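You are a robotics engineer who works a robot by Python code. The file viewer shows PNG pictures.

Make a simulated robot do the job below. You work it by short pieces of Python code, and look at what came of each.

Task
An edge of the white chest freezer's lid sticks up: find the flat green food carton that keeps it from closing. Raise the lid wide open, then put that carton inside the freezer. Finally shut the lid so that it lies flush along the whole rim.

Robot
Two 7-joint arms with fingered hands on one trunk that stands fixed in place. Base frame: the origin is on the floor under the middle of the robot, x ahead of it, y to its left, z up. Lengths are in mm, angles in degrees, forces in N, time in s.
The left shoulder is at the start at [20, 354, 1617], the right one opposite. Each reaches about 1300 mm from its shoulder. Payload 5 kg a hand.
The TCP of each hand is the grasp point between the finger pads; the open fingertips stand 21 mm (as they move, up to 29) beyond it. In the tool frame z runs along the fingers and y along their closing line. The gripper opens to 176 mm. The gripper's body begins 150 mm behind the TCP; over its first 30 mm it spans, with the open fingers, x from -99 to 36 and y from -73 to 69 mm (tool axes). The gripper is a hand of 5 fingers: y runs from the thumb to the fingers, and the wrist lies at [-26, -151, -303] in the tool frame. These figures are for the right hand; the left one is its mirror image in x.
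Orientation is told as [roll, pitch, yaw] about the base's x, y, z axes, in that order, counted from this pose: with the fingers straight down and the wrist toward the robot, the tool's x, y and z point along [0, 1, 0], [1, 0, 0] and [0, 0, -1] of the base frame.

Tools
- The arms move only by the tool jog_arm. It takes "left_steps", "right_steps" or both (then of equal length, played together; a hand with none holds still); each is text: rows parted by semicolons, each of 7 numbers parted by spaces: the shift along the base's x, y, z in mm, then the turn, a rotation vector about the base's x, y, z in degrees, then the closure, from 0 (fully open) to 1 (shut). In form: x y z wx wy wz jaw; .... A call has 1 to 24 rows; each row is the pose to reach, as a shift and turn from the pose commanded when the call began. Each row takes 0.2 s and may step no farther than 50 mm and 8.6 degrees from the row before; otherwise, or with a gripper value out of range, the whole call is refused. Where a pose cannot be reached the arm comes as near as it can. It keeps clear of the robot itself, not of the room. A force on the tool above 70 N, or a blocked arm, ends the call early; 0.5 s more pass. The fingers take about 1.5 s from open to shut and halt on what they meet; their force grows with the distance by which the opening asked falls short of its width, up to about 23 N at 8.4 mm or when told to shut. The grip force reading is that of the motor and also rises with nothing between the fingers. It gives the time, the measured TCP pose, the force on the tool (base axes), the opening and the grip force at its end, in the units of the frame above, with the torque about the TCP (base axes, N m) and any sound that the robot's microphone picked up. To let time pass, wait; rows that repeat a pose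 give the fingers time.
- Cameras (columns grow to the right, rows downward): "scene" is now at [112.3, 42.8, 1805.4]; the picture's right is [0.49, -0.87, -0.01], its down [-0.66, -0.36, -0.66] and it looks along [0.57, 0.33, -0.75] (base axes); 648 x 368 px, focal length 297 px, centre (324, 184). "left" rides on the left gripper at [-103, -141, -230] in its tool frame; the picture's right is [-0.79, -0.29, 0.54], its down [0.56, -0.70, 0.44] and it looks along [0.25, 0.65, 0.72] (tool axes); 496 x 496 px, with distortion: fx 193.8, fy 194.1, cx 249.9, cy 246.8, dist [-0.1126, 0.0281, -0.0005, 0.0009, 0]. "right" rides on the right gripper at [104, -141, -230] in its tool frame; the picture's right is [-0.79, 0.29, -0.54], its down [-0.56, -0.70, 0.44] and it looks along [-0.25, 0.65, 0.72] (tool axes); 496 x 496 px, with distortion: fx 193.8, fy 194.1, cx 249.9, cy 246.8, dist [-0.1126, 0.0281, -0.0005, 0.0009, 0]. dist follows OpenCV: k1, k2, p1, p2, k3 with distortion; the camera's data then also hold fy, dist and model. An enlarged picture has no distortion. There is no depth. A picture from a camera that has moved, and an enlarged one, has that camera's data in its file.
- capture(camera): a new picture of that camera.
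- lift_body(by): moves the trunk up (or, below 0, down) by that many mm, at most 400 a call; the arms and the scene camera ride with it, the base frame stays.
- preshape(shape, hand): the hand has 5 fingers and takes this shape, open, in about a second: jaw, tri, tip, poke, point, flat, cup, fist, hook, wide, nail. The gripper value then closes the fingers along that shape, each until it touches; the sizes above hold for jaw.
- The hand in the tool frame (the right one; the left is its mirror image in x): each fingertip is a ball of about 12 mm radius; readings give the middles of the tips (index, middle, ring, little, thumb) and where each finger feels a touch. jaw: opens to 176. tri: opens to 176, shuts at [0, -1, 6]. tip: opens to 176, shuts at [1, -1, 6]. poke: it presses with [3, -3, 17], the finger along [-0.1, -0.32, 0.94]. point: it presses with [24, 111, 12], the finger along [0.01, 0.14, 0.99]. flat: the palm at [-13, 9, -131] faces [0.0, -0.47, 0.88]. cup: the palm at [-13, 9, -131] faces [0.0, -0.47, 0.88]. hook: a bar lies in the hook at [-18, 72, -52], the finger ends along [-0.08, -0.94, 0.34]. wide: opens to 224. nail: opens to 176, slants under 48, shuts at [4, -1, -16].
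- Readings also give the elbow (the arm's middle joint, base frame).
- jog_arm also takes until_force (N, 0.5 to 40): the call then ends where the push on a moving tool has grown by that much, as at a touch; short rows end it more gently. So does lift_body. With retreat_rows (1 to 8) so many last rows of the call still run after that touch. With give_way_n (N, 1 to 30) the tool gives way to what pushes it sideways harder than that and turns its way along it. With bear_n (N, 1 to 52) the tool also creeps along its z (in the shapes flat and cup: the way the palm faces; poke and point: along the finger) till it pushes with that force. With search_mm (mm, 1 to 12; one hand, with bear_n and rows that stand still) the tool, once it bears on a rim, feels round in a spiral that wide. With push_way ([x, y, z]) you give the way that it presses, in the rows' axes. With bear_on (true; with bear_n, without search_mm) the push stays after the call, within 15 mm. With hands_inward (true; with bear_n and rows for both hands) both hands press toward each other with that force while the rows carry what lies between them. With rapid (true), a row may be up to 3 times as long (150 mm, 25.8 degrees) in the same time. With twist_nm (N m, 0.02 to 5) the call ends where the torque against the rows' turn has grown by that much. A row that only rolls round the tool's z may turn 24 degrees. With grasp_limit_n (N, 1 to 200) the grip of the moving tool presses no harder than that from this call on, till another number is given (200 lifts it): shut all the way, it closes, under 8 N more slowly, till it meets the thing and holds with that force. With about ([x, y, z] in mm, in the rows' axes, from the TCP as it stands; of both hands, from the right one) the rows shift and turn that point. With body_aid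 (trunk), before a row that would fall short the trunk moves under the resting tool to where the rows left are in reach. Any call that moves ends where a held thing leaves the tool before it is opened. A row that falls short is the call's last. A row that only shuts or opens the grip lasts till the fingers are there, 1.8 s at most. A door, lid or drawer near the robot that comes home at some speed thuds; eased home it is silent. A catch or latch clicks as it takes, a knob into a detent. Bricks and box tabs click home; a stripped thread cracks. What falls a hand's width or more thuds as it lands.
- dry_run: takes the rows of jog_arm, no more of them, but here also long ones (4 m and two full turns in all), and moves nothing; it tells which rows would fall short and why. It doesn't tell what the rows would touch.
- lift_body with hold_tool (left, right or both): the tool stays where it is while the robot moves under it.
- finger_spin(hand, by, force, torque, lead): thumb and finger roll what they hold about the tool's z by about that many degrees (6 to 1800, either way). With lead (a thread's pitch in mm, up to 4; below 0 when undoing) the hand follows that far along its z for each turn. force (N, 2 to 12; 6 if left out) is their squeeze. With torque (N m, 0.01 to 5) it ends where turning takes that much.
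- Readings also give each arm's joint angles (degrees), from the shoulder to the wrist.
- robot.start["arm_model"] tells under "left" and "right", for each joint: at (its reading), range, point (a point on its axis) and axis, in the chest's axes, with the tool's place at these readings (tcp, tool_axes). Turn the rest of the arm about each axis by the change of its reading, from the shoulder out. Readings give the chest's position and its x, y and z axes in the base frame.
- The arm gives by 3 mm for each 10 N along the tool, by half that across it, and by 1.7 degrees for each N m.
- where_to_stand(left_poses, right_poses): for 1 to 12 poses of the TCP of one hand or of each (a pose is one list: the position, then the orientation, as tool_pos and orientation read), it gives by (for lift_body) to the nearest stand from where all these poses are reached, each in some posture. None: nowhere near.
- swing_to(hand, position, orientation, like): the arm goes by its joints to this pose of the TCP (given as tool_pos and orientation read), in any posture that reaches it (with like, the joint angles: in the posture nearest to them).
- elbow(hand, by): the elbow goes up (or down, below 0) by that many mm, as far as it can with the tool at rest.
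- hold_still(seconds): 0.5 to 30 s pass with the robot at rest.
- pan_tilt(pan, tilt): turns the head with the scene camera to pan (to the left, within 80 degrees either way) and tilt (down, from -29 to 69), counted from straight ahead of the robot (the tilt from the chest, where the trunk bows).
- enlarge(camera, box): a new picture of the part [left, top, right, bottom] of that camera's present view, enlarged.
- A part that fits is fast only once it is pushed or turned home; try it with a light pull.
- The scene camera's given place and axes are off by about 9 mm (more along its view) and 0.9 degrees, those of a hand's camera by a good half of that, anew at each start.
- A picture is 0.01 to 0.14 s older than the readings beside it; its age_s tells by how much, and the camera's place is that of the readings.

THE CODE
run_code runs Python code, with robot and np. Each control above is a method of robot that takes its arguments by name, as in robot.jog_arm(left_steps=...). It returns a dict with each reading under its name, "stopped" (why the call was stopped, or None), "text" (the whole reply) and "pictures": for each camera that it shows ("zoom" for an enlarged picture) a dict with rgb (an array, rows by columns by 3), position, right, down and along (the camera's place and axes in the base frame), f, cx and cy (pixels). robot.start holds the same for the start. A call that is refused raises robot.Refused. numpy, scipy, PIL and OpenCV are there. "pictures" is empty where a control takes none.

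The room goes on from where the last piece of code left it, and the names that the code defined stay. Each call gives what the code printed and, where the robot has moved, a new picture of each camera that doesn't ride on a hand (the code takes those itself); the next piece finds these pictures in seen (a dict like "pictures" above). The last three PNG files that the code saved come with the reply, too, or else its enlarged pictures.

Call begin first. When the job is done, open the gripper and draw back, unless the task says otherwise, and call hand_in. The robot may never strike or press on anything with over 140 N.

Request:
begin()

```text
The code runs in /workdir/runs/start0.
time: 0.0
left_tool_pos: [579.7, 569.0, 1473.1]
left_orientation: [0.0, 0.5, -0.1]
left_wrist_force: [1.3, 0.4, 0.6]
left_wrist_torque: [0.02, -0.03, 0.01]
left_grip_width: 175.9
left_gripper_force: 0.1
left_shape: jaw
left_fingertips: [[-11.1, 99.6, 5.4], [19.1, 100.3, 7.3], [47.8, 100.9, 0.5], [75.3, 98.0, -33.1], [-0.1, -101.6, 3.6]]
left_joint angles: [21.1, 91.0, 1.6, 128.5, 81.7, -78.0, 39.4]
left_elbow: [49.9, 852.4, 1641.5]
right_tool_pos: [870.4, -67.8, 1436.1]
right_orientation: [0.0, 0.0, 0.0]
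right_wrist_force: [-1.1, -0.6, -0.5]
right_wrist_torque: [-0.01, -0.02, 0.0]
right_grip_width: 175.4
right_gripper_force: 0.1
right_shape: jaw
right_fingertips: [[10.6, 99.8, 5.5], [-19.3, 99.3, 7.3], [-47.3, 101.3, 0.6], [-75.5, 98.3, -32.6], [0.3, -100.8, 3.3]]
right_joint angles: [91.3, 20.7, -76.4, 89.3, -123.8, 88.8, -115.1]
right_elbow: [499.6, -497.8, 1638.2]
trunk travel left (down, up): [-775.0, 26.0]
chest position: [23.7, -0.1, 1617.5]
chest axes: [[0.9999, 0.0, -0.0142], [0.0, 1.0, -0.0001], [0.0142, 0.0001, 0.9999]]
head pan, tilt: [29.2, 47.9]
at 0 s; pictures: scene
```

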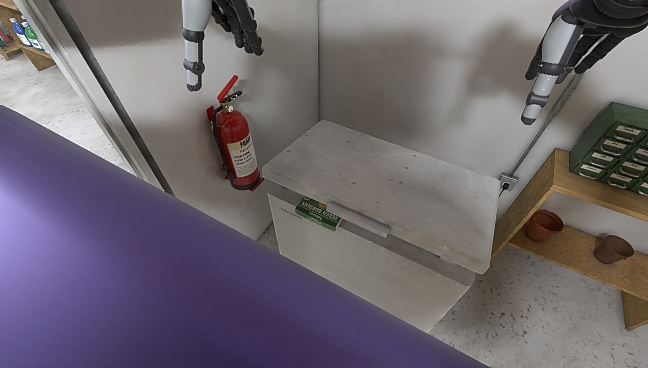

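```python
from PIL import Image
print({k:(v if k not in ('pictures','text') else None) for k,v in robot.start.items()})
p=robot.start['pictures']['scene']
print({k:v for k,v in p.items() if k!='rgb'})
def save(p,name,s=1):
    im=Image.fromarray(np.asarray(p['rgb']).astype(np.uint8))
    if s!=1: im=im.resize((int(im.width*s),int(im.height*s)),Image.LANCZOS)
    im.save(name)
z=robot.enlarge(camera='scene',box=[250,170,410,260])
save(z['pictures']['zoom'],'z.png')
print({k:v for k,v in z['pictures']['zoom'].items() if k!='rgb'})
l=robot.capture(camera='left'); save(l['pictures']['left'],'l.png',2)
r=robot.capture(camera='right'); save(r['pictures']['right'],'r.png',2)
```

```text
{'stopped': None, 'text': None, 'time': 0.0, 'left_tool_pos': [579.7, 569.0, 1473.1], 'left_orientation': [0.0, 0.5, -0.1], 'left_wrist_force': [1.3, 0.4, 0.6], 'left_wrist_torque': [0.02, -0.03, 0.01], 'left_grip_width': 175.9, 'left_gripper_force': 0.1, 'left_shape': 'jaw', 'left_fingertips': [[-11.1, 99.6, 5.4], [19.1, 100.3, 7.3], [47.8, 100.9, 0.5], [75.3, 98.0, -33.1], [-0.1, -101.6, 3.6]], 'left_joint angles': [21.1, 91.0, 1.6, 128.5, 81.7, -78.0, 39.4], 'left_elbow': [49.9, 852.4, 1641.5], 'right_tool_pos': [870.4, -67.8, 1436.1], 'right_orientation': [0.0, 0.0, 0.0], 'right_wrist_force': [-1.1, -0.6, -0.5], 'right_wrist_torque': [-0.01, -0.02, 0.0], 'right_grip_width': 175.4, 'right_gripper_force': 0.1, 'right_shape': 'jaw', 'right_fingertips': [[10.6, 99.8, 5.5], [-19.3, 99.3, 7.3], [-47.3, 101.3, 0.6], [-75.5, 98.3, -32.6], [0.3, -100.8, 3.3]], 'right_joint angles': [91.3, 20.7, -76.4, 89.3, -123.8, 88.8, -115.1], 'right_elbow': [499.6, -497.8, 1638.2], 'trunk travel left (down, up)': [-775.0, 26.0], 'chest position': [23.7, -0.1, 1617.5], 'chest axes': [[0.9999, 0.0, -0.0142], [0.0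, 1.0, -0.0001], [0.0142, 0.0001, 0.9999]], 'head pan, tilt': [29.2, 47.9], 'pictures': None, 'arm_model': {'left': {'at': [21.09, 91.02, 1.56, 128.47, 81.65, -77.97, 39.45], 'range': [[-66.0, 170.0], [-23.0, 147.0], [-147.0, 147.0], [2.0, 144.0], [-164.0, 164.0], [-115.0, 115.0], [-172.0, 172.0]], 'point': [[-3.1, 268.3, 0.4], [-3.1, 354.0, 0.4], [-4.1, 503.8, 2.9], [27.3, 853.1, 23.3], [154.6, 790.1, 77.4], [380.9, 595.1, 171.8], [414.8, 595.0, 128.5]], 'axis': [[0.0, -1.0, -0.0001], [0.9278, 0.0, 0.3732], [0.0067, -0.9998, -0.0166], [0.3983, 0.0179, -0.9171], [-0.7223, 0.6224, -0.3015], [-0.5016, -0.7716, -0.3912], [-0.6162, 0.0013, 0.7876]], 'slides': [False, False, False, False, False, False, False], 'tcp': [537.1, 568.5, -128.0], 'tool_axes': [[0.0015, 1.0, -0.0004], [0.9998, -0.0015, 0.0182], [0.0182, -0.0005, -0.9998]]}, 'right': {'at': [91.34, 20.75, -76.42, 89.35, -123.8, 88.77, -115.14], 'range': [[-66.0, 170.0], [-23.0, 147.0], [-147.0, 147.0], [2.0, 144.0], [-164.0, 164.0], [-115.0, 115.0], [-172.0, 172.0]], 'point': [[-3.1, -268.5, 0.4], [-3.1, -354.2, 0.3], [136.9, -407.3, 5.6], [475.7, -497.7, 27.0], [560.9, -377.6, 64.8], [669.3, -94.1, 142.5], [703.6, -94.1, 99.6]], 'axis': [[0.0, -1.0, -0.0001], [0.0377, 0.0001, -0.9993], [0.9345, -0.3542, 0.0352], [-0.1198, -0.2197, 0.9682], [0.3458, 0.9049, 0.2481], [-0.7067, 0.4251, -0.5656], [0.6246, -0.0008, -0.781]], 'slides': [False, False, False, False, False, False, False], 'tcp': [828.7, -68.1, -155.7], 'tool_axes': [[0.0007, 1.0, -0.0005], [0.9996, -0.0007, 0.0288], [0.0288, -0.0005, -0.9996]]}}}
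{'position': array([ 112.3,   42.8, 1805.4]), 'right': array([ 0.4874, -0.8731, -0.0069]), 'down': array([-0.6573, -0.3617, -0.6612]), 'along': array([ 0.5748,  0.3268, -0.7502]), 'f': 297.1, 'cx': 324.0, 'cy': 184.0, 'age_s': 0.086}
{'position': array([ 112.3,   42.8, 1805.4]), 'right': array([ 0.4874, -0.8731, -0.0069]), 'down': array([-0.6573, -0.3617, -0.6612]), 'along': array([ 0.5748,  0.3268, -0.7502]), 'f': 1203.2, 'cx': 299.7, 'cy': 58.5, 'age_s': 0.086}
at 0 s; pictures: z.png, l.png, r.png
```

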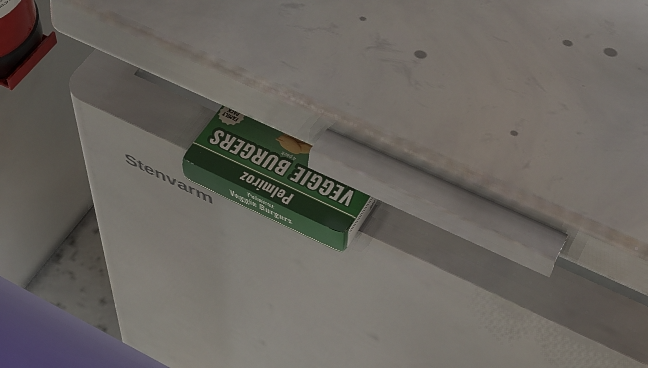

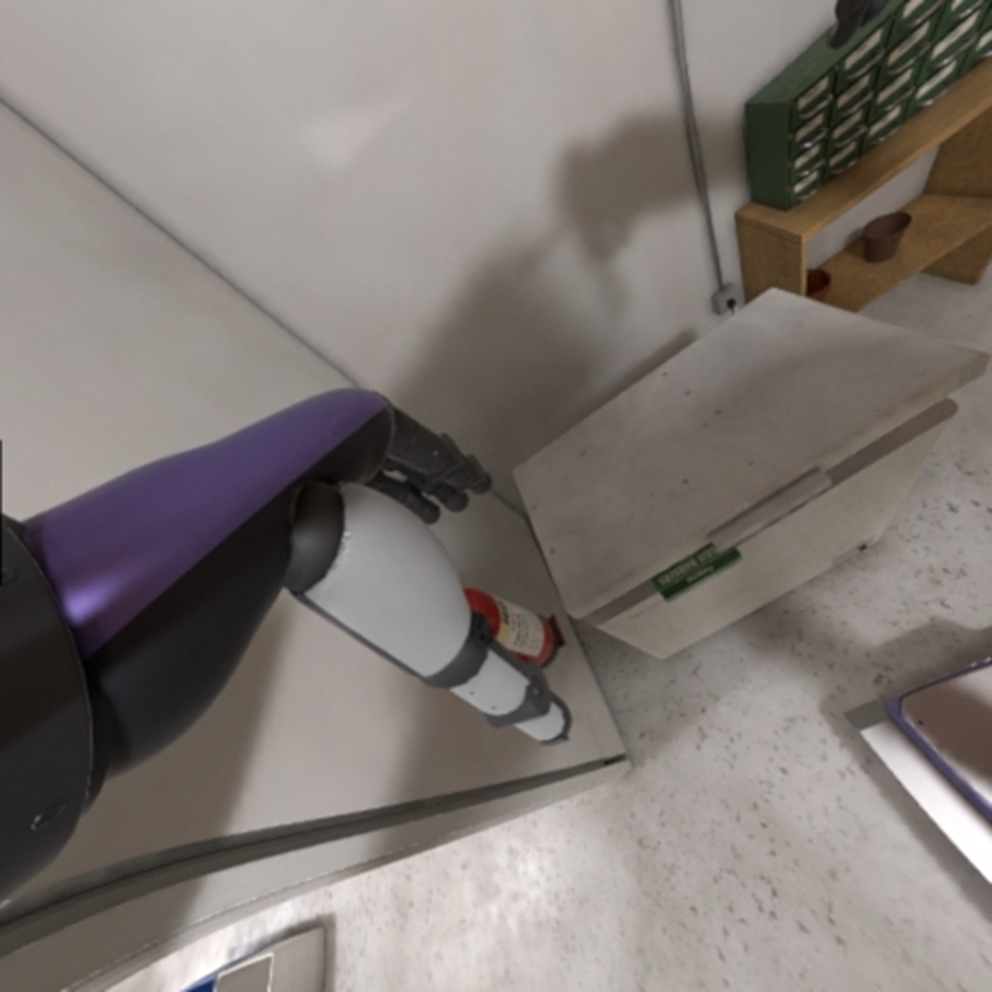

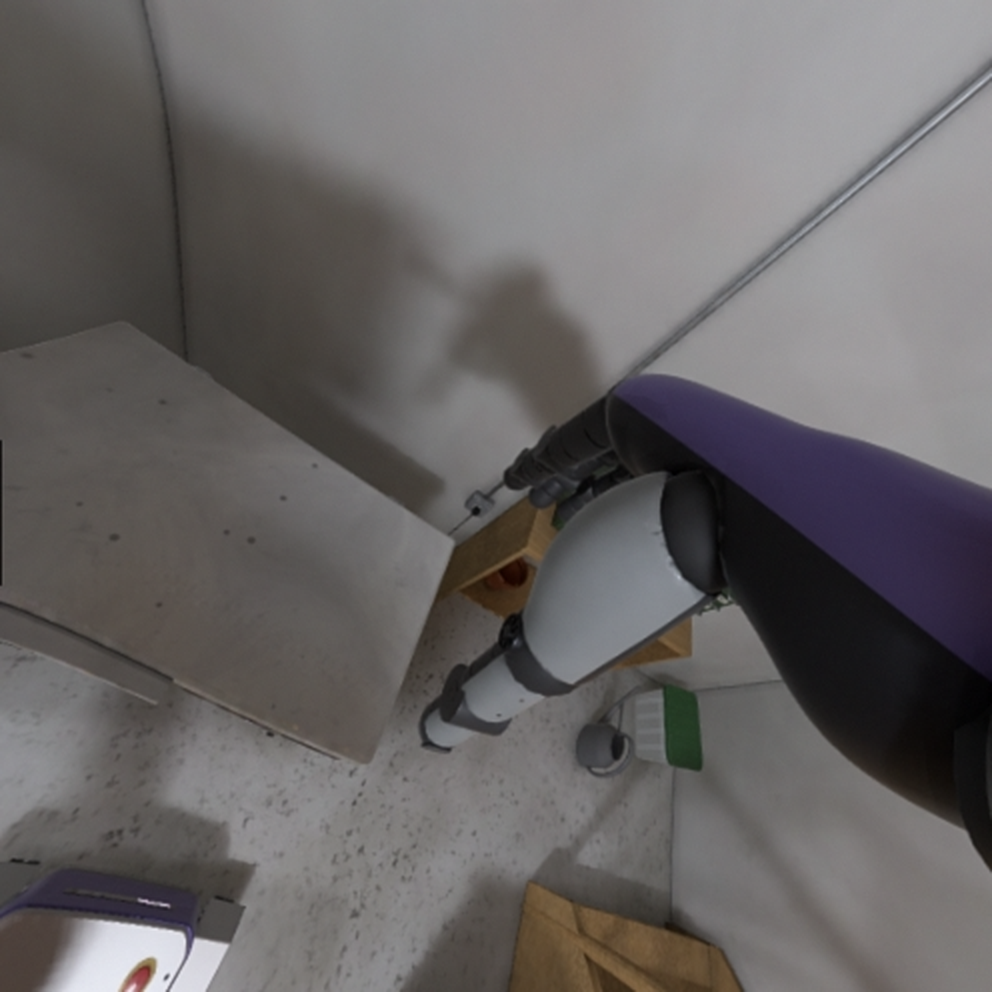

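```python
import cv2
from scipy.spatial.transform import Rotation as Rot
np.set_printoptions(precision=1,suppress=True)
def ray(p,u,v):
    if 'dist' in p and p.get('dist') is not None:
        K=np.array([[p['f'],0,p['cx']],[0,p.get('fy',p['f']),p['cy']],[0,0,1]])
        xy=cv2.undistortPointsIter(np.array([[[u,v]]],float),K,np.array(p['dist'],float),None,None,(3,100,1e-9))[0,0]
    else:
        xy=[(u-p['cx'])/p['f'],(v-p['cy'])/p['f']]
    d=xy[0]*np.array(p['right'])+xy[1]*np.array(p['down'])+np.array(p['along'])
    return np.array(p['position'],float),d/np.linalg.norm(d)
def proj(p,X):
    d=np.array(X,float)-np.array(p['position'])
    x=d@p['right'];y=d@p['down'];z=d@p['along']
    x/=z;y/=z
    if 'dist' in p and p.get('dist') is not None:
        k1,k2,p1,p2,k3=p['dist'];r2=x*x+y*y;s=1+k1*r2+k2*r2*r2+k3*r2**3
        x,y=x*s+2*p1*x*y+p2*(r2+2*x*x),y*s+p1*(r2+2*y*y)+2*p2*x*y
        return np.array([p['f']*x+p['cx'],p.get('fy',p['f'])*y+p['cy']])
    return np.array([p['f']*x+p['cx'],p['f']*y+p['cy']])
def tri(*obs):
    A=np.zeros((3,3));b=np.zeros(3);rs=[]
    for p,u,v in obs:
        o,d=ray(p,u,v);M=np.eye(3)-np.outer(d,d);A+=M;b+=M@o;rs.append((o,M))
    X=np.linalg.solve(A,b)
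    return X,[round(float(np.linalg.norm(M@(X-o))),1) for o,M in rs]
def onz(p,u,v,z):
    o,d=ray(p,u,v);return o+d*(z-o[2])/d[2]
S0=robot.start['pictures']['scene'];L0=l['pictures']['left'];R0=r['pictures']['right'];Z0=z['pictures']['zoom']
print({k:v for k,v in L0.items() if k!='rgb'})
print('back left',tri((S0,323,120),(L0,513/2,470/2),(R0,125/2,322/2)))
print('back right',tri((S0,500,180),(L0,773/2,288/2),(R0,455/2,541/2)))
print('front right',tri((S0,488,268),(L0,990/2,355/2),(R0,368/2,763/2)))
print('front left',tri((S0,261,169),(L0,572/2,616/2)))
print('handle right',tri((Z0,551,276),(L0,831/2,484/2),(R0,156/2,704/2)))
print('carton top L',tri((Z0,184,158),(L0,654/2,582/2)))
print('carton top R',tri((Z0,347,233),(L0,737/2,548/2)))
for cam,box,n in [('left',[270,200,450,340],'a.png'),('right',[0,260,200,400],'b.png'),('scene',[240,100,520,300],'c.png')]:
    zz=robot.enlarge(camera=cam,box=box)['pictures']['zoom'];save(zz,n);globals()['Z'+n[0]]=zz
```

```text
{'position': array([ 440.3,  465.9, 1704.5]), 'right': array([-0.3, -0.8, -0.5]), 'down': array([-0.7,  0.6, -0.4]), 'along': array([ 0.6,  0.3, -0.7]), 'f': 193.8, 'cx': 249.9, 'cy': 246.8, 'fy': 194.1, 'dist': array([-0.1,  0. , -0. ,  0. ,  0. ]), 'model': 'radial', 'age_s': 0.082}
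back left (array([1246.1,  691.9,  848.4]), [6.8, 4.1, 4.1])
back right (array([1259.2, -199.7,  828.4]), [2.5, 2.7, 4.3])
front right (array([ 745.1, -200.7,  904.9]), [4.1, 5.6, 4.0])
front left (array([731.1, 691.5, 929.5]), [1.0, 1.0])
handle right (array([700.8, 130.7, 888.8]), [4.8, 4.6, 4.2])
carton top L (array([746.1, 528.7, 763.5]), [20.6, 20.6])
carton top R (array([721.2, 329.3, 784.3]), [7.4, 7.4])
at 0 s; pictures: a.png, b.png, c.png
```

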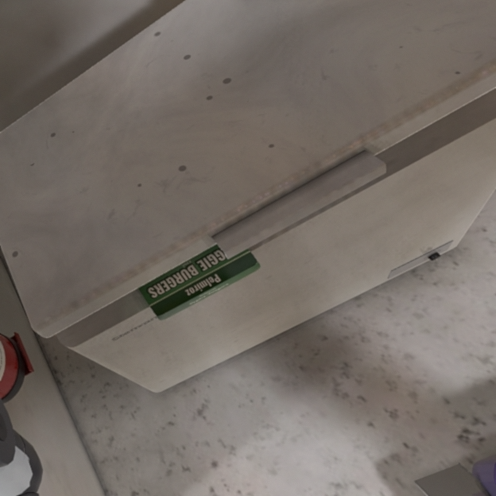

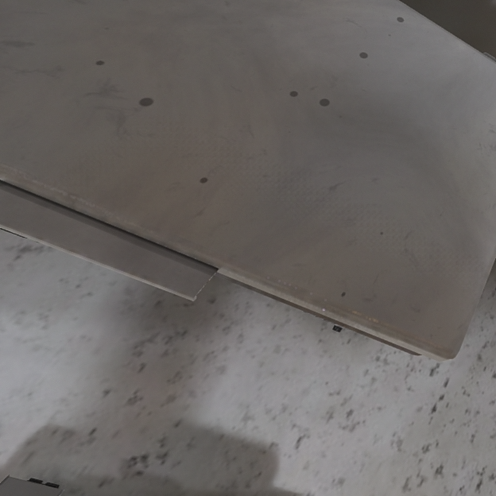

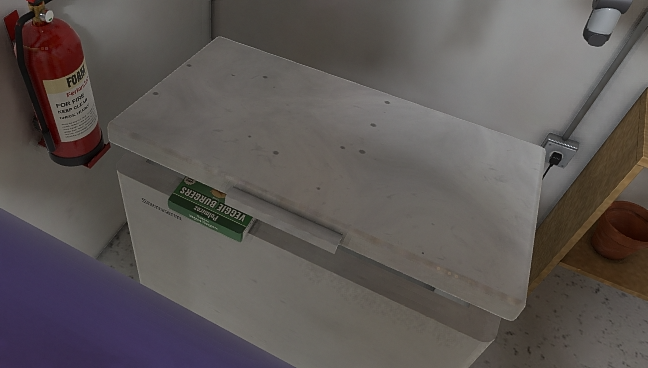

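```python
views={}
for i,(pa,ti) in enumerate([(70,20),(20,20),(0,50)]):
    robot.pan_tilt(pan=pa,tilt=ti)
    views[i]=robot.capture(camera='scene')['pictures']['scene'];save(views[i],f'v{i}.png',1.5)
```

```text
at 4 s; pictures: scene, v0.png, v1.png, v2.png
```

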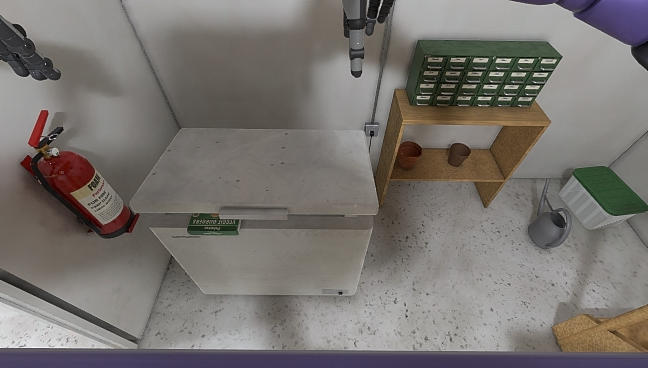

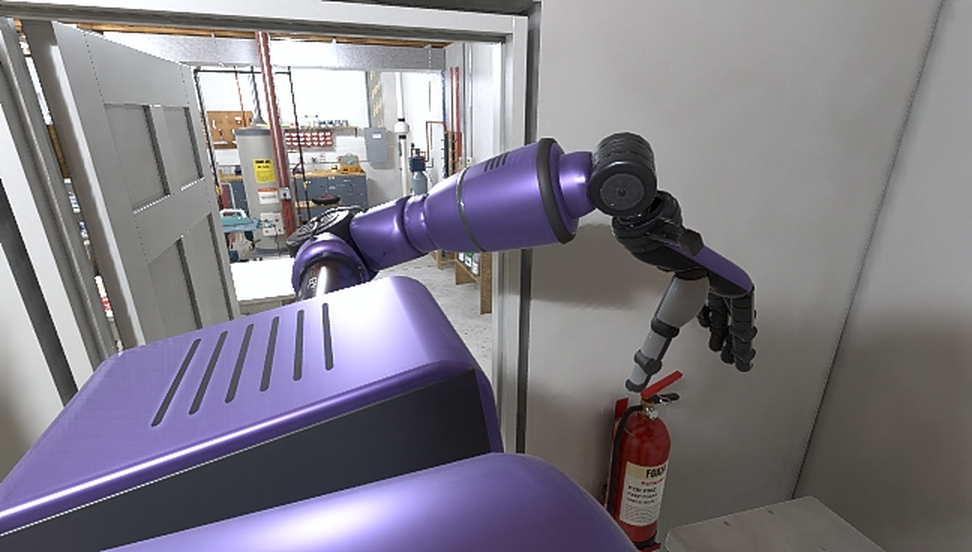

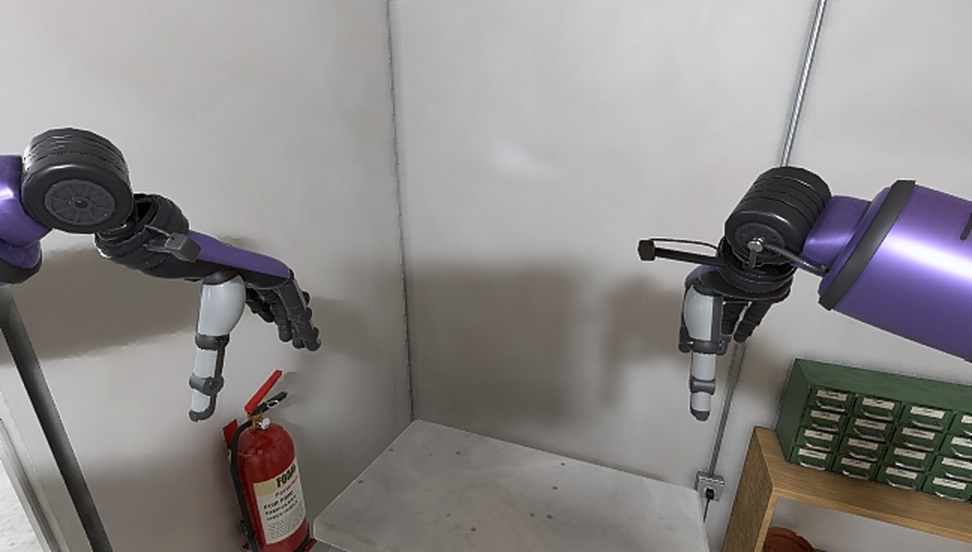

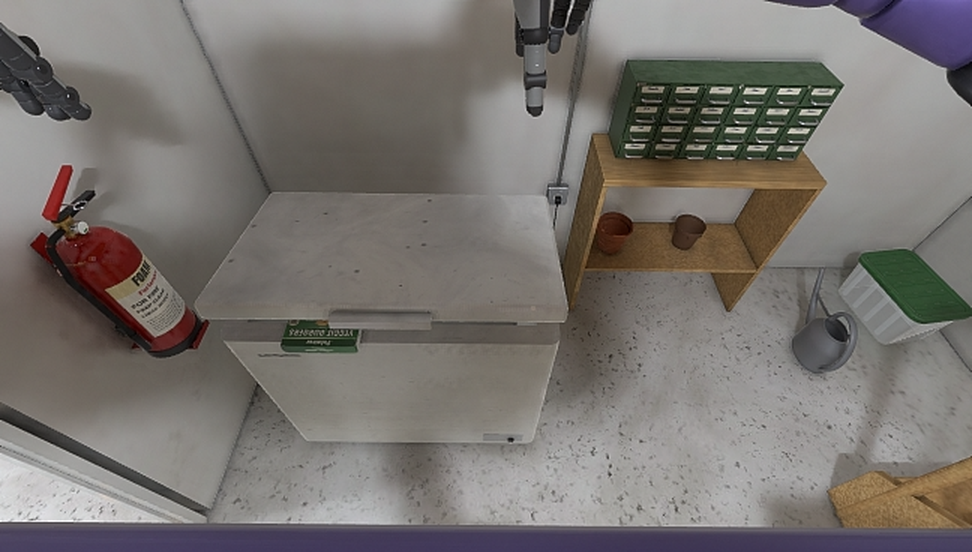

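```python
V=views[2]
print('left wall',onz(V,141,340,0),onz(V,171,258,0))
print('back wall',onz(V,510,178,0),onz(V,560,178,0))
print('freezer feet',onz(V,204,294,30),onz(V,356,294,30))
print('ext top',tri((V,44,112),(S0,236,77)), 'ext bottom',tri((V,138,215),(S0,262,180),(L0,563/2,645/2)))
Zd=robot.enlarge(camera='scene',box=[175,190,300,260])['pictures']['zoom'];save(Zd,'d.png',1.5)
Ze=robot.enlarge(camera='left',box=[315,225,425,310])['pictures']['zoom'];save(Ze,'e.png',2)
Zf=robot.enlarge(camera='scene',box=[120,110,400,270])['pictures']['zoom'];save(Zf,'f.png',1.5)
```

```text
left wall [ 489.9 1003.4    0. ] [972.4 996.5   0. ]
back wall [ 1657.9 -1481.4     0. ] [ 1658.2 -1879.9     0. ]
freezer feet [729.8 710.1  30. ] [ 730.3 -189.    30. ]
ext top (array([ 730.8,  703.6, 1336.8]), [3.4, 3.4]) ext bottom (array([754.6, 751.4, 807.3]), [22.1, 16.8, 37.8])
at 4 s; pictures: d.png, e.png, f.png
```

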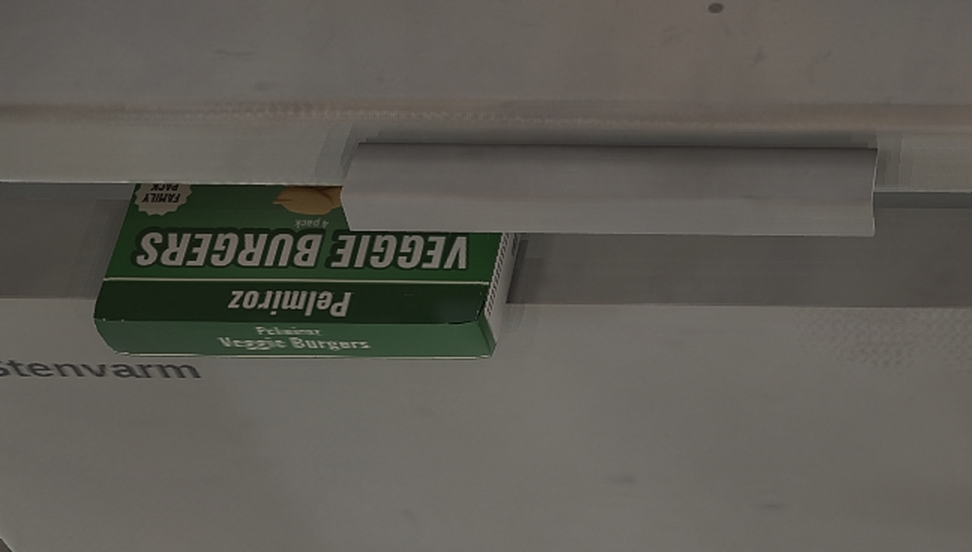

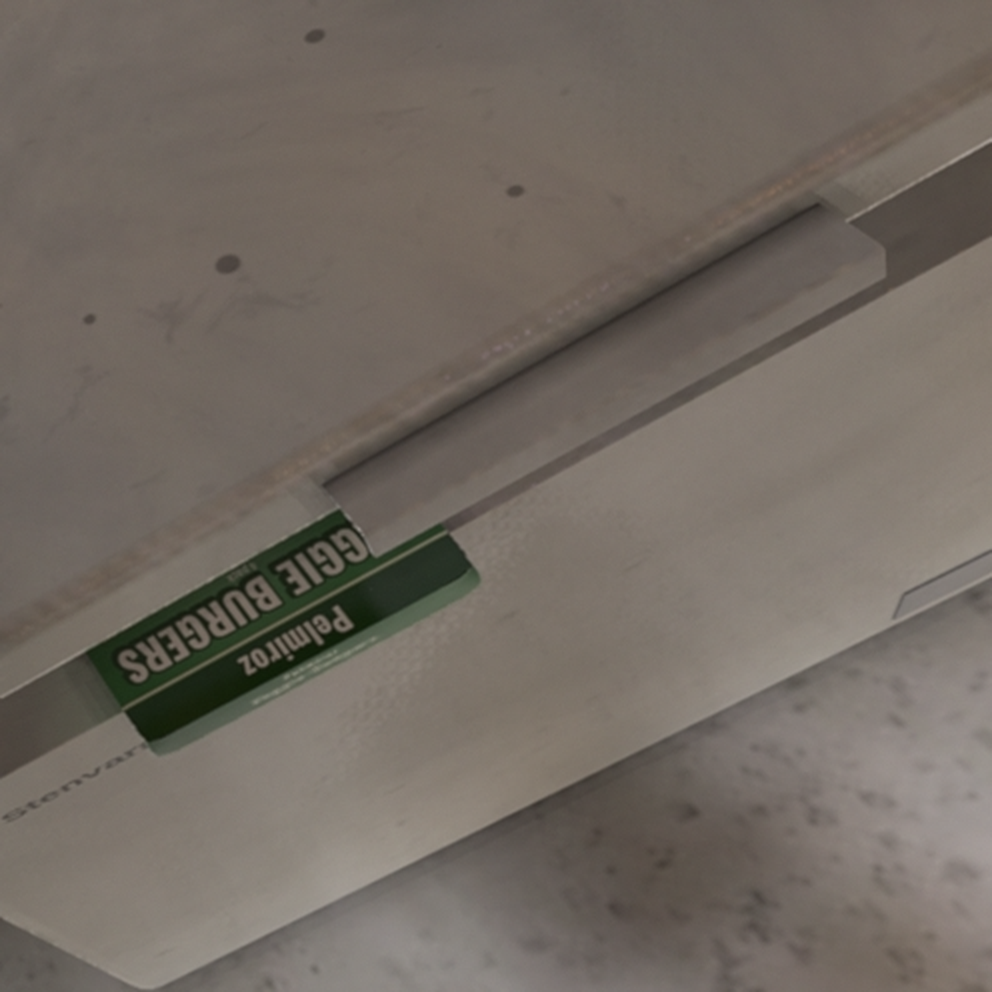

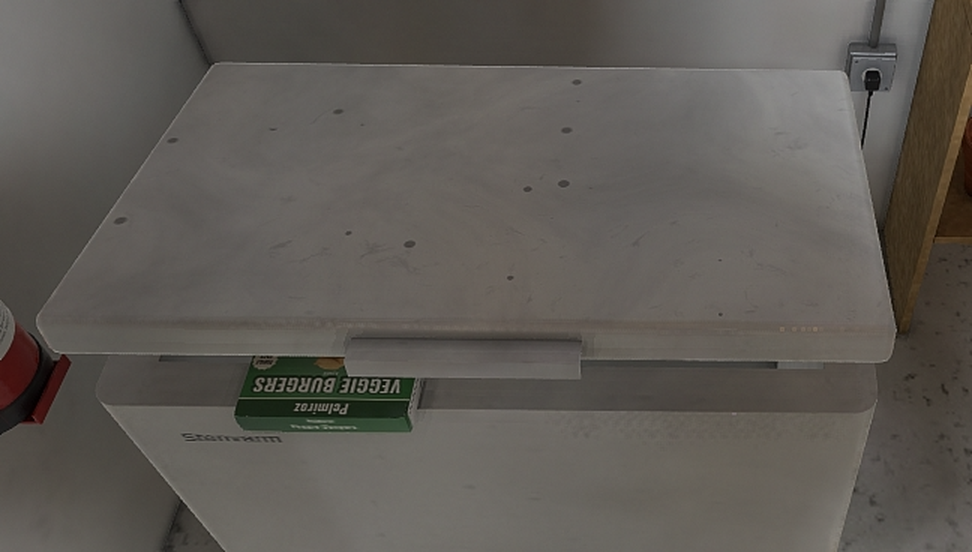

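```python
def T(name,*obs):
    X,e=tri(*obs);print(name,X,e);return X
T('socket',(V,372,129),(S0,508,181),(L0,726/2,298/2),(R0,479/2,503/2))
T('handle TL',(Zd,358/1.5,143/1.5),(Ze,324/2,485/2),(Z0,329,129))
T('handle TR',(Zd,877/1.5,149/1.5),(Ze,820/2,204/2),(Z0,567,233),(Zb,218,268))
T('handle FR top',(Zd,872/1.5,200/1.5),(Ze,885/2,248/2),(Zb,196,296))
T('handle FR low',(Zd,874/1.5,235/1.5),(Ze,886/2,276/2),(Z0,551,276))
T('handle FL low',(Zd,350/1.5,231/1.5),(Ze,374/2,557/2),(Z0,308,165))
T('carton FL top',(Zd,95/1.5,319/1.5),(Ze,149/2,745/2),(Z0,184,158))
T('carton FR top',(Zd,483/1.5,321/1.5),(Ze,474/2,566/2),(Z0,347,233))
T('carton FR bot',(Zd,492/1.5,357/1.5),(Ze,480/2,584/2),(Z0,345,250))
T('carton FL bot',(Zd,113/1.5,353/1.5),(Ze,164/2,756/2),(Z0,186,178))
T('spot1',(Zf,409/1.5,244/1.5),(Ze,228/2,264/2),(Zb,146,102),(Z0,420,54))
T('spot2',(Zf,510/1.5,278/1.5),(Ze,515/2,191/2),(Zb,204,180),(Z0,514,133))
T('spot3',(Zf,563/1.5,184/1.5),(Za,227,81),(Zb,324,102),(Z0,610,52))
T('spot4',(Zf,576/1.5,82/1.5),(Zb,400,19),(Zc,388,102))
T('spot5',(Zf,566/1.5,130/1.5),(Zb,363,55),(Zc,373,125),(Za,187,57))
```

```text
socket [1682.9 -325.2  485.2] [3.4, 8.6, 8.7, 13.8]
handle TL [740.9 372.7 904. ] [4.7, 0.7, 5.0]
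handle TR [736.9 132.1 906.5] [0.7, 2.8, 4.2, 3.0]
handle FR top [705.  132.6 912.1] [0.9, 2.2, 2.1]
handle FR low [705.6 130.3 881.1] [3.6, 0.6, 3.8]
handle FL low [705.1 374.7 885.7] [3.4, 1.0, 3.3]
carton FL top [699.8 517.4 812.7] [4.3, 1.4, 4.3]
carton FR top [703.8 330.5 804.5] [3.7, 0.6, 3.9]
carton FR bot [701.2 330.9 776.6] [4.5, 2.1, 3.9]
carton FL bot [697.8 516.4 783.4] [5.9, 3.3, 5.8]
spot1 [865.3 337.  909.9] [2.1, 3.0, 3.0, 6.0]
spot2 [813.7 215.6 914.2] [1.6, 3.3, 3.2, 5.6]
spot3 [981.8 175.7 885.7] [1.6, 2.2, 4.1, 6.1]
spot4 [1212.2  182.   847.3] [2.1, 6.0, 7.7]
spot5 [1094.6  184.   868.1] [1.8, 4.7, 6.7, 2.2]
at 4 s; pictures: none, as the robot has not moved
```

```python
def show(r,keys=None):
    for k,v in r.items():
        if k in('pictures','text'):continue
        if keys is None or any(s in k for s in keys): print(k,v)
r=robot.lift_body(by=-250);show(r)
robot.pan_tilt(pan=20,tilt=35)
V1=robot.capture(camera='scene')['pictures']['scene'];save(V1,'a.png',1.5)
L1=robot.capture(camera='left')['pictures']['left'];save(L1,'b.png',2)
print(V1['position'])
```

```text
stopped None
time 8.0
left_tool_pos [578.8, 568.3, 1223.3]
left_orientation [0.0, 0.8, 0.0]
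left_wrist_force [-1.0, 1.2, -0.2]
left_wrist_torque [0.01, -0.05, 0.01]
left_grip_width 175.9
left_gripper_force 0.0
left_shape jaw
left_fingertips [[-11.1, 99.6, 5.4], [19.1, 100.3, 7.3], [47.8, 100.9, 0.5], [74.8, 98.3, -32.0], [-0.1, -101.6, 3.6]]
left_joint angles [22.3, 100.9, -3.9, 128.7, 85.6, -67.7, 40.8]
left_elbow [26.6, 846.7, 1468.8]
right_tool_pos [869.5, -68.8, 1187.6]
right_orientation [0.0, 0.0, 0.0]
right_wrist_force [-1.3, 0.0, -0.3]
right_wrist_torque [-0.01, -0.12, -0.04]
right_grip_width 175.5
right_gripper_force 0.1
right_shape jaw
right_fingertips [[10.6, 99.8, 5.5], [-19.3, 99.3, 7.3], [-47.3, 101.3, 0.6], [-75.5, 98.3, -32.6], [0.3, -100.8, 3.3]]
right_joint angles [99.3, 21.9, -85.7, 89.8, -117.6, 83.1, -111.5]
right_elbow [497.9, -505.1, 1439.5]
trunk travel left (down, up) [-525.0, 276.0]
chest position [24.8, 0.0, 1368.2]
chest axes [[0.9993, -0.0001, -0.0365], [0.0001, 1.0, 0.0], [0.0365, -0.0001, 0.9993]]
head pan, tilt [0.0, 49.9]
[ 134.5   33.8 1577. ]
at 9 s; pictures: scene, a.png, b.png
```

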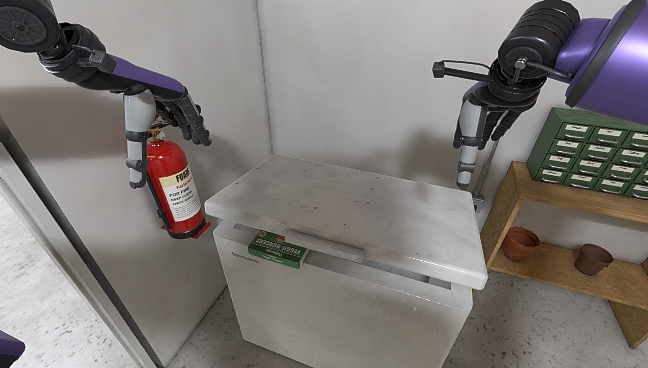

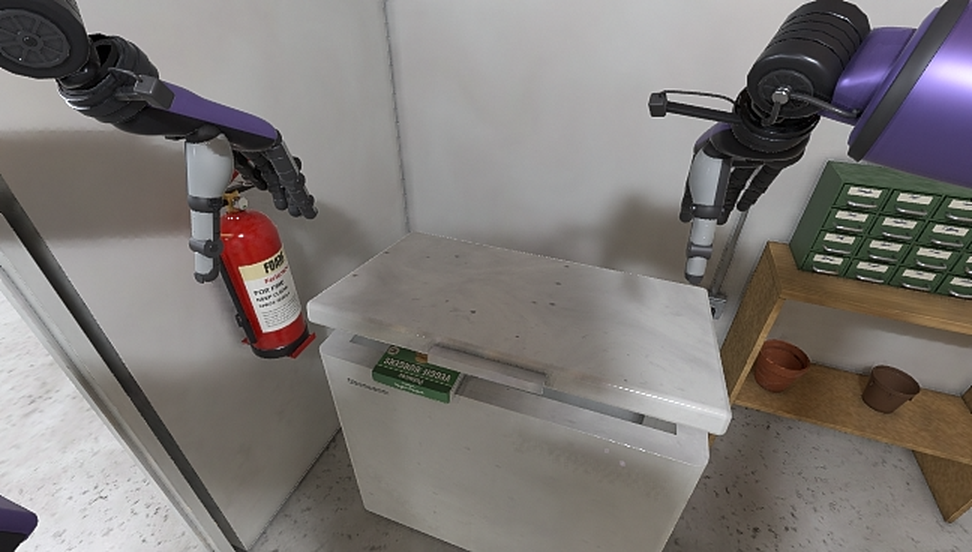

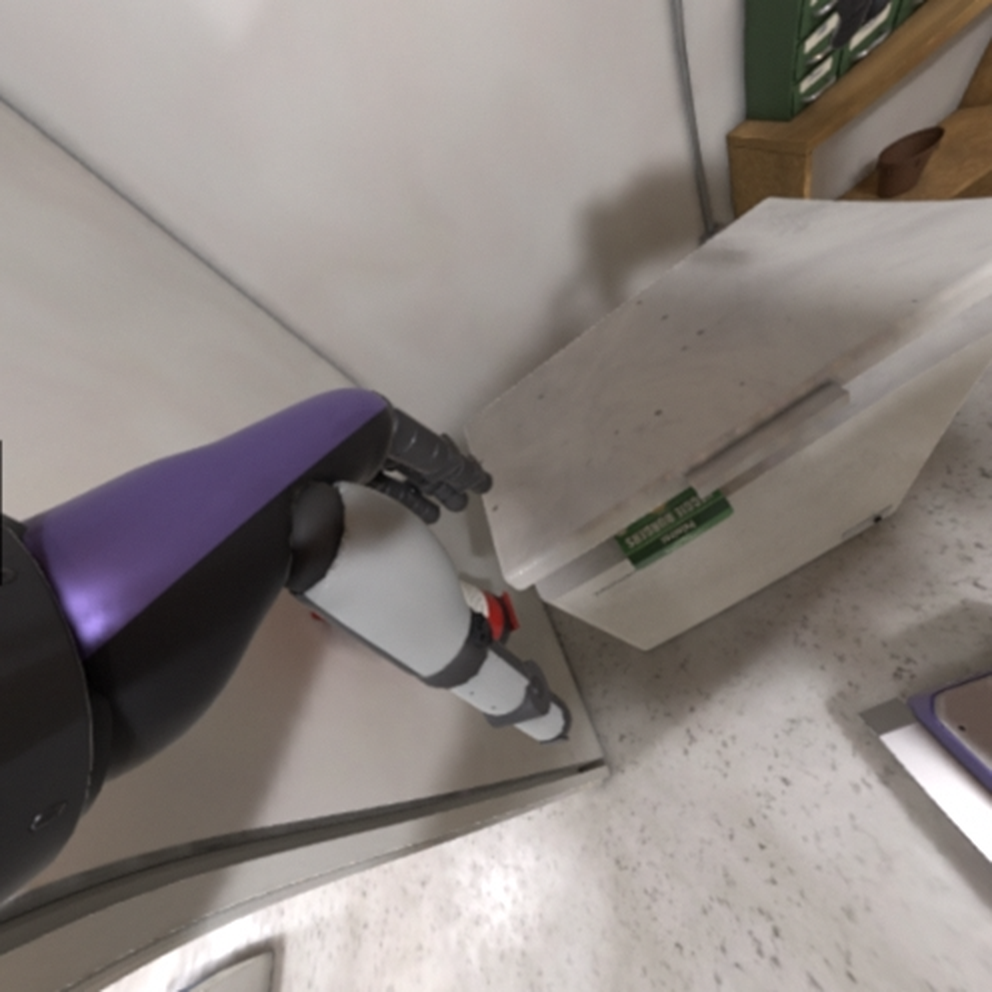

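```python
Zg=robot.enlarge(camera='scene',box=[195,190,375,290])['pictures']['zoom'];save(Zg,'a.png',1.5)
Zh=robot.enlarge(camera='scene',box=[330,220,500,320])['pictures']['zoom'];save(Zh,'b.png',1.5)
T('ext bracket',(V1,210,224),(V,139,215),(S0,263,181))
T('ext neck',(V1,157,133),(V,55,152),(S0,228,108))
T('back left',(V1,274,155),(V,182,128),(L1,465/2,426/2))
T('back right',(V1,471,193),(V,365,131),(L1,768/2,198/2))
```

```text
ext bracket [814.5 783.7 734.8] [1.8, 8.1, 7.0]
ext neck [ 768.8  828.1 1158.4] [4.6, 5.6, 1.4]
back left [1250.3  697.9  843.9] [7.7, 7.1, 2.7]
back right [1261.  -202.7  829. ] [3.8, 2.8, 6.5]
at 9 s; pictures: a.png, b.png
```

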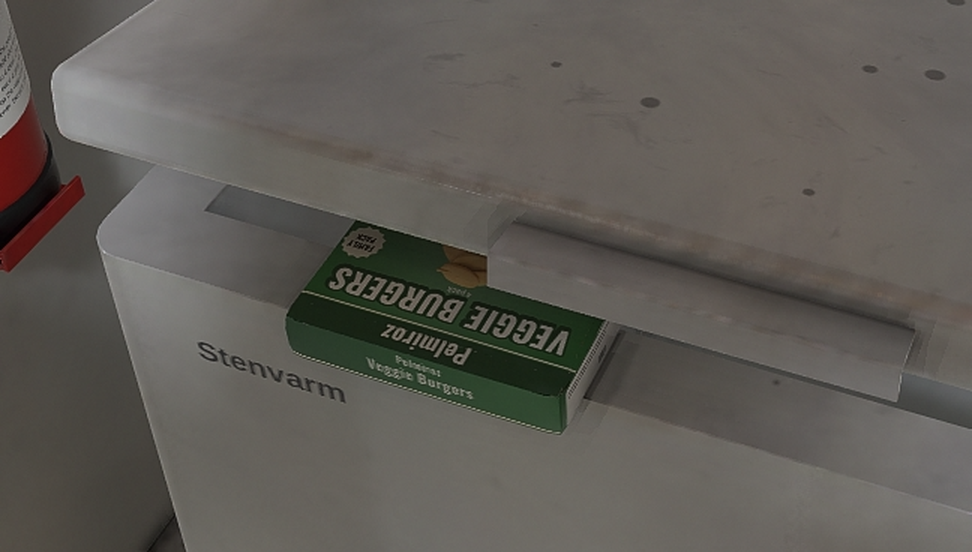

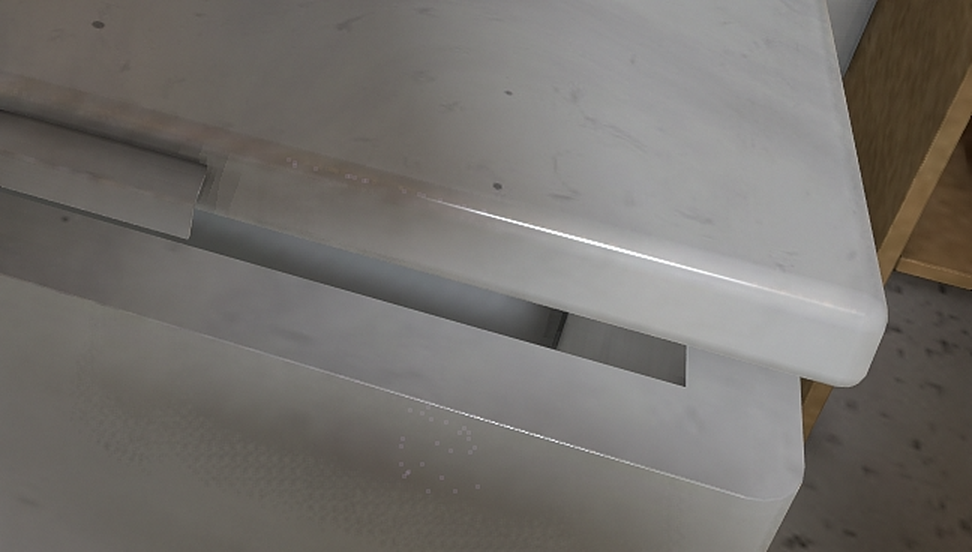

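```python
B0=np.array([[0,1,0],[1,0,0],[0,0,-1]],float).T  # columns: tool axes
def Rof(o): return Rot.from_euler('xyz',o,degrees=True).as_matrix()@B0
def ori(R): return Rot.from_matrix(R@B0.T).as_euler('xyz',degrees=True)
AM=robot.start['arm_model']
def fk(h,q,chest=None):
    m=AM[h];R=np.eye(3);t=np.zeros(3);pts=[]
    for i in range(7):
        a=np.array(m['axis'][i]);a=a/np.linalg.norm(a);p=np.array(m['point'][i])
        pts.append(R@p+t)
        Ri=Rot.from_rotvec(a*np.radians(q[i]-m['at'][i])).as_matrix()
        t=R@(p-Ri@p)+t;R=R@Ri
    P=R@np.array(m['tcp'])+t;Rt=R@np.array(m['tool_axes']).T
    if chest is not None:
        cp,ca=chest;C=np.array(ca).T
        return C@P+cp,C@Rt,[C@x+cp for x in pts]
    return P,Rt,pts
ch=(np.array(r['chest position']),r['chest axes'])
for h in('left','right'):
    P,Rt,pts=fk(h,r[h+'_joint angles'],ch);print(P,ori(Rt),r[h+'_tool_pos']);print(np.array(pts))
    print([round(np.linalg.norm(pts[i+1]-pts[i])) for i in range(6)],np.linalg.norm(pts[5]-pts[3]))
for x in (1200,1250,1300,1350,1400,1450,1500):
    for zz in (900,1100,1300):
        w=robot.where_to_stand(right_poses=[[x,-200,zz,0,-60,0]])
        print(x,zz,w['text'][:200])
```

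```text
[ 557.4  568.5 1232.7] [-0.  -0.1  0. ] [578.8, 568.3, 1223.3]
[[  21.7  268.3 1368.7]
 [  21.8  354.  1368.7]
 [  11.6  501.1 1395.2]
 [  23.   844.7 1467.7]
 [ 159.2  784.1 1497.4]
 [ 406.   594.8 1535. ]
 [ 439.2  594.8 1491.2]]
[86, 150, 351, 152, 313, 55] 462.2149723380608
[ 848.3  -68.6 1200.4] [-0.1 -0.8  0. ] [869.5, -68.8, 1187.6]
[[  21.7 -268.5 1368.7]
 [  21.7 -354.2 1368.6]
 [ 159.3 -410.1 1388. ]
 [ 493.4 -506.5 1437.9]
 [ 580.4 -384.  1461.4]
 [ 693.6  -94.6 1501.1]
 [ 727.2  -94.6 1457.6]]
[86, 150, 351, 152, 313, 55] 462.28271727990835
1200 900 by: -400.0
1200 1100 by: -400.0
1200 1300 by: -100.0
1250 900 by: -500.0
1250 1100 by: -400.0
1250 1300 by: -100.0
1300 900 by: -500.0
1300 1100 by: -400.0
1300 1300 by: None
1350 900 by: -500.0
1350 1100 by: None
1350 1300 by: None
1400 900 by: None
1400 1100 by: None
1400 1300 by: None
1450 900 by: None
1450 1100 by: None
1450 1300 by: None
1500 900 by: None
1500 1100 by: None
1500 1300 by: None
at 9 s; pictures: scene
```

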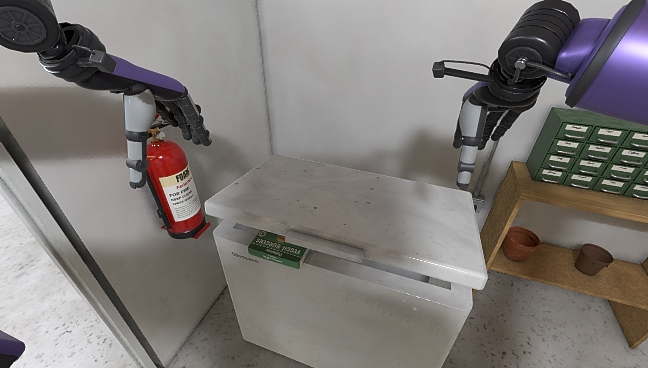

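```python
ST={}
def upd(r):
    for k,v in r.items():
        if k not in('pictures','text'): ST[k]=v
    return r
r=upd(robot.preshape(shape='flat',hand='right'));show(r,['right','stopped'])
ft=np.array([0,0.882,0.471]);nt=np.array([0,-0.471,0.882])
tips=np.array(r['right_fingertips']);print('f',tips@ft,'n',tips@nt)
def Rfn(f,n):
    f=np.array(f,float);f/=np.linalg.norm(f);n=np.array(n,float);n-=f*(f@n);n/=np.linalg.norm(n)
    Bt=np.array([ft/np.linalg.norm(ft),nt/np.linalg.norm(nt),np.cross(ft,nt)/np.linalg.norm(np.cross(ft,nt))]).T
    return np.array([f,n,np.cross(f,n)]).T@Bt.T
Ru=Rfn([1,0,0],[0,0,1]);print(ori(Ru))
robot.pan_tilt(pan=0,tilt=35)
```

```text
stopped None
right_tool_pos [869.8, -68.9, 1185.9]
right_orientation [0.1, -0.2, -0.2]
right_wrist_force [-0.4, -0.2, -0.4]
right_wrist_torque [0.04, 0.01, -0.01]
right_grip_width 0.1
right_gripper_force 0.0
right_shape flat
right_fingertips [[19.9, 162.6, -35.7], [-17.7, 180.8, -30.2], [-56.4, 162.2, -33.0], [-92.8, 124.4, -53.8], [80.6, 93.5, -80.0]]
right_joint angles [99.3, 22.0, -85.8, 90.0, -117.9, 83.1, -111.1]
right_elbow [497.2, -505.3, 1435.4]
f [126.6 145.2 127.5  84.4  44.8] n [-108.1 -111.8 -105.5 -106.  -114.6]
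[180.   28.1   0. ]
at 11 s; pictures: scene
```

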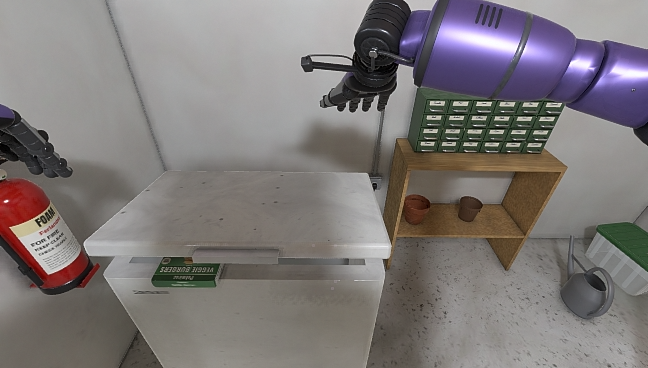

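```python
from scipy.optimize import least_squares
OFF=np.array([0,21,9.])
def chest(): return (np.array(ST['chest position']),ST['chest axes'])
def fk2(h,q,ch):
    P,R,pts=fk(h,q,ch);return P+R@OFF,R,pts
def ik(h,P,R,q0,ch,w=0.05,margin=6):
    lo=np.array(AM[h]['range'])[:,0]+margin;hi=np.array(AM[h]['range'])[:,1]-margin
    q0=np.clip(q0,lo+1e-3,hi-1e-3)
    def f(q):
        p,r_,_=fk2(h,q,ch)
        return np.r_[p-P,Rot.from_matrix(r_@R.T).as_rotvec()*300,w*(q-q0)]
    s=least_squares(f,q0,bounds=(lo,hi));return s.x,np.linalg.norm(s.fun[:6])
M=np.array([-17.7,180.8,-30.2])
H=np.array([1265,785.])
def lidpt(th,s,d=0):  # d: distance off the underside, toward the top side
    t=np.radians(th);return np.array([H[0]-s*np.cos(t)+d*np.sin(t),H[1]+s*np.sin(t)+d*np.cos(t)])
def palmup(al,yaw=0):
    a=np.radians(al);return Rot.from_euler('z',yaw,degrees=True).as_matrix()@Rfn([np.cos(a),0,np.sin(a)],[-np.sin(a),0,np.cos(a)])
rng=np.random.default_rng(0)
ch=chest()
R=palmup(0,10);P=np.array([640,-30,835])-R@M
sols=[]
for i in range(30):
    q0=np.array([rng.uniform(*x) for x in AM['right']['range']])
    q,e=ik('right',P,R,q0,ch,w=0.01)
    if e<2: print(q,fk2('right',q,ch)[2][3]);sols.append(q)
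print(P,ori(R))
print(robot.where_to_stand(right_poses=[list(P)+list(ori(R))])['text'])
```

```text
[-29.   -9.6 -20.9  97.3  -6.   44.  166. ] [-195.6 -257.5  927.7]
[   1.7   21.9  -69.4   97.3 -115.5  -68.8  -63.4] [  38.1 -507.8  892.3]
[  12.2   24.3  -83.    97.3 -105.7  -78.8  -67.3] [ 114.8 -525.5  907.4]
[ -22.3    3.1  -34.4   97.3 -158.   -46.1  -35.6] [-150.7 -360.   898.4]
[   5.    22.9  -73.7   97.3 -112.1  -72.   -64.9] [  62.8 -515.5  896.3]
[  27.1   23.6 -102.3   97.3   86.5   93.3  110.2] [ 220.3 -520.9  940.2]
[ 15.4  24.5 -87.2  97.3  77.   81.9 111.9] [ 137.9 -527.5  913.4]
[-24.    0.5 -31.3  97.3  16.1  45.  148.9] [-163.6 -338.6  903.5]
[ -22.3    3.1  -34.4   97.3 -158.   -46.1  -35.6] [-150.7 -360.   898.4]
[ -22.3    3.1  -34.4   97.3 -158.   -46.1  -35.6] [-150.7 -360.   898.4]
[ -22.3    3.1  -34.4   97.3 -158.   -46.1  -35.6] [-150.7 -360.   898.4]
[500.  -72.7 946.8] [180.   28.1  10. ]
by: 0.0
at 11 s; pictures: scene
```

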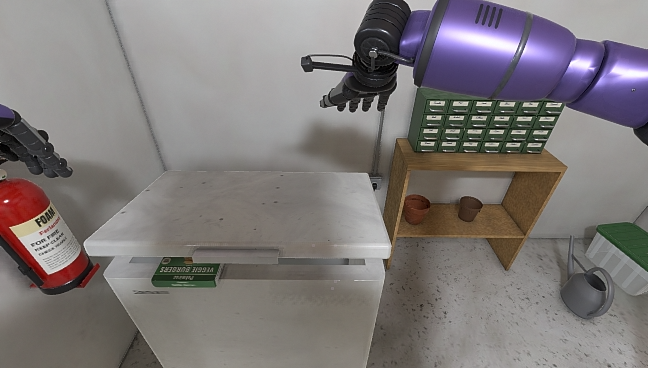

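```python
for q in ([12.2,24.3,-83.,97.3,-105.7,-78.8,-67.3],[15.4,24.5,-87.2,97.3,77.,81.9,111.9]):
    q=np.array(q);print()
    for th in (9.5,20,30,40,50,60,70,80,90,95):
        c=lidpt(th,480,-12);R=palmup(th*0.1,10);P=np.array([c[0],-30,c[1]])-R@M
        q,e=ik('right',P,R,q,ch);print(th,c,q,round(e,1),fk2('right',q,ch)[2][3])
```

```text
9.5 [789.6 852.4] [ 21.4  21.4 -78.   89.2 -99.6 -72.1 -61.5] 0.0 [ 192.9 -502.   921.8]
20 [809.8 937.9] [ 23.7  23.4 -75.4  98.2 -95.3 -68.3 -68.6] 0.0 [ 210.2 -519.5  935.1]
30 [ 843.3 1014.6] [ 27.2  24.  -72.4 103.4 -90.1 -64.7 -74. ] 0.0 [ 236.9 -524.5  949.8]
40 [ 889.6 1084.3] [ 31.7  23.4 -69.1 105.1 -84.3 -61.  -77.7] 0.0 [ 272.1 -520.6  968.1]
50 [ 947.3 1145. ] [ 37.1  22.  -66.  103.  -79.2 -57.4 -79.1] 0.0 [ 312.2 -509.8  991.6]
60 [1014.6 1194.7] [ 42.9  19.9 -63.5  97.2 -76.1 -53.6 -77.6] 0.0 [ 353.3 -492.7 1019.9]
70 [1089.6 1231.9] [ 49.   17.  -62.2  87.7 -76.2 -49.8 -72.4] 0.0 [ 393.4 -468.3 1053.1]
80 [1169.8 1255.6] [ 55.5  13.  -62.6  74.  -79.8 -46.8 -62.7] 0.0 [ 432.4 -434.  1093.4]
90 [1253. 1265.] [ 63.2   6.9 -66.1  54.3 -86.6 -46.3 -46.9] 0.1 [ 469.7 -379.9 1146.3]
95 [1294.9 1264.2] [ 67.8   1.5 -69.6  39.3 -91.1 -47.3 -35.2] 0.1 [ 485.2 -332.1 1180.2]

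9.5 [789.6 852.4] [ 24.3  21.8 -82.1  89.2  83.3  75.1 118.1] 0.0 [ 212.6 -505.6  931.1]
20 [809.8 937.9] [ 26.9  24.1 -79.6  98.2  87.3  71.6 111.2] 0.0 [ 231.2 -524.5  946.9]
30 [ 843.3 1014.6] [ 30.6  24.8 -76.6 103.4  92.4  68.2 106.1] 0.0 [ 258.  -531.   964.1]
40 [ 889.6 1084.3] [ 35.2  24.5 -73.3 105.1  98.   64.6 102.8] 0.0 [ 291.9 -528.7  984.9]
50 [ 947.3 1145. ] [ 40.5  23.3 -70.2 103.  102.9  60.9 101.8] 0.0 [ 329.7 -519.2 1009.9]
60 [1014.6 1194.7] [ 46.   21.2 -67.7  97.2 106.   56.9 103.5] 0.0 [ 367.9 -502.8 1038.7]
70 [1089.6 1231.9] [ 51.7  18.2 -66.2  87.7 106.2  52.8 108.6] 0.0 [ 404.7 -478.  1070.8]
80 [1169.8 1255.6] [ 57.7  14.  -66.4  74.  102.9  49.4 118. ] 0.0 [ 440.3 -441.8 1108.2]
90 [1253. 1265.] [ 64.7   7.5 -69.6  54.3  96.5  48.  133.3] 0.0 [ 474.2 -384.4 1156.2]
95 [1294.9 1264.2] [ 68.8   1.8 -72.8  39.3  92.   48.5 144.8] 0.0 [ 487.9 -334.6 1186.6]
at 11 s; pictures: none, as the robot has not moved
```

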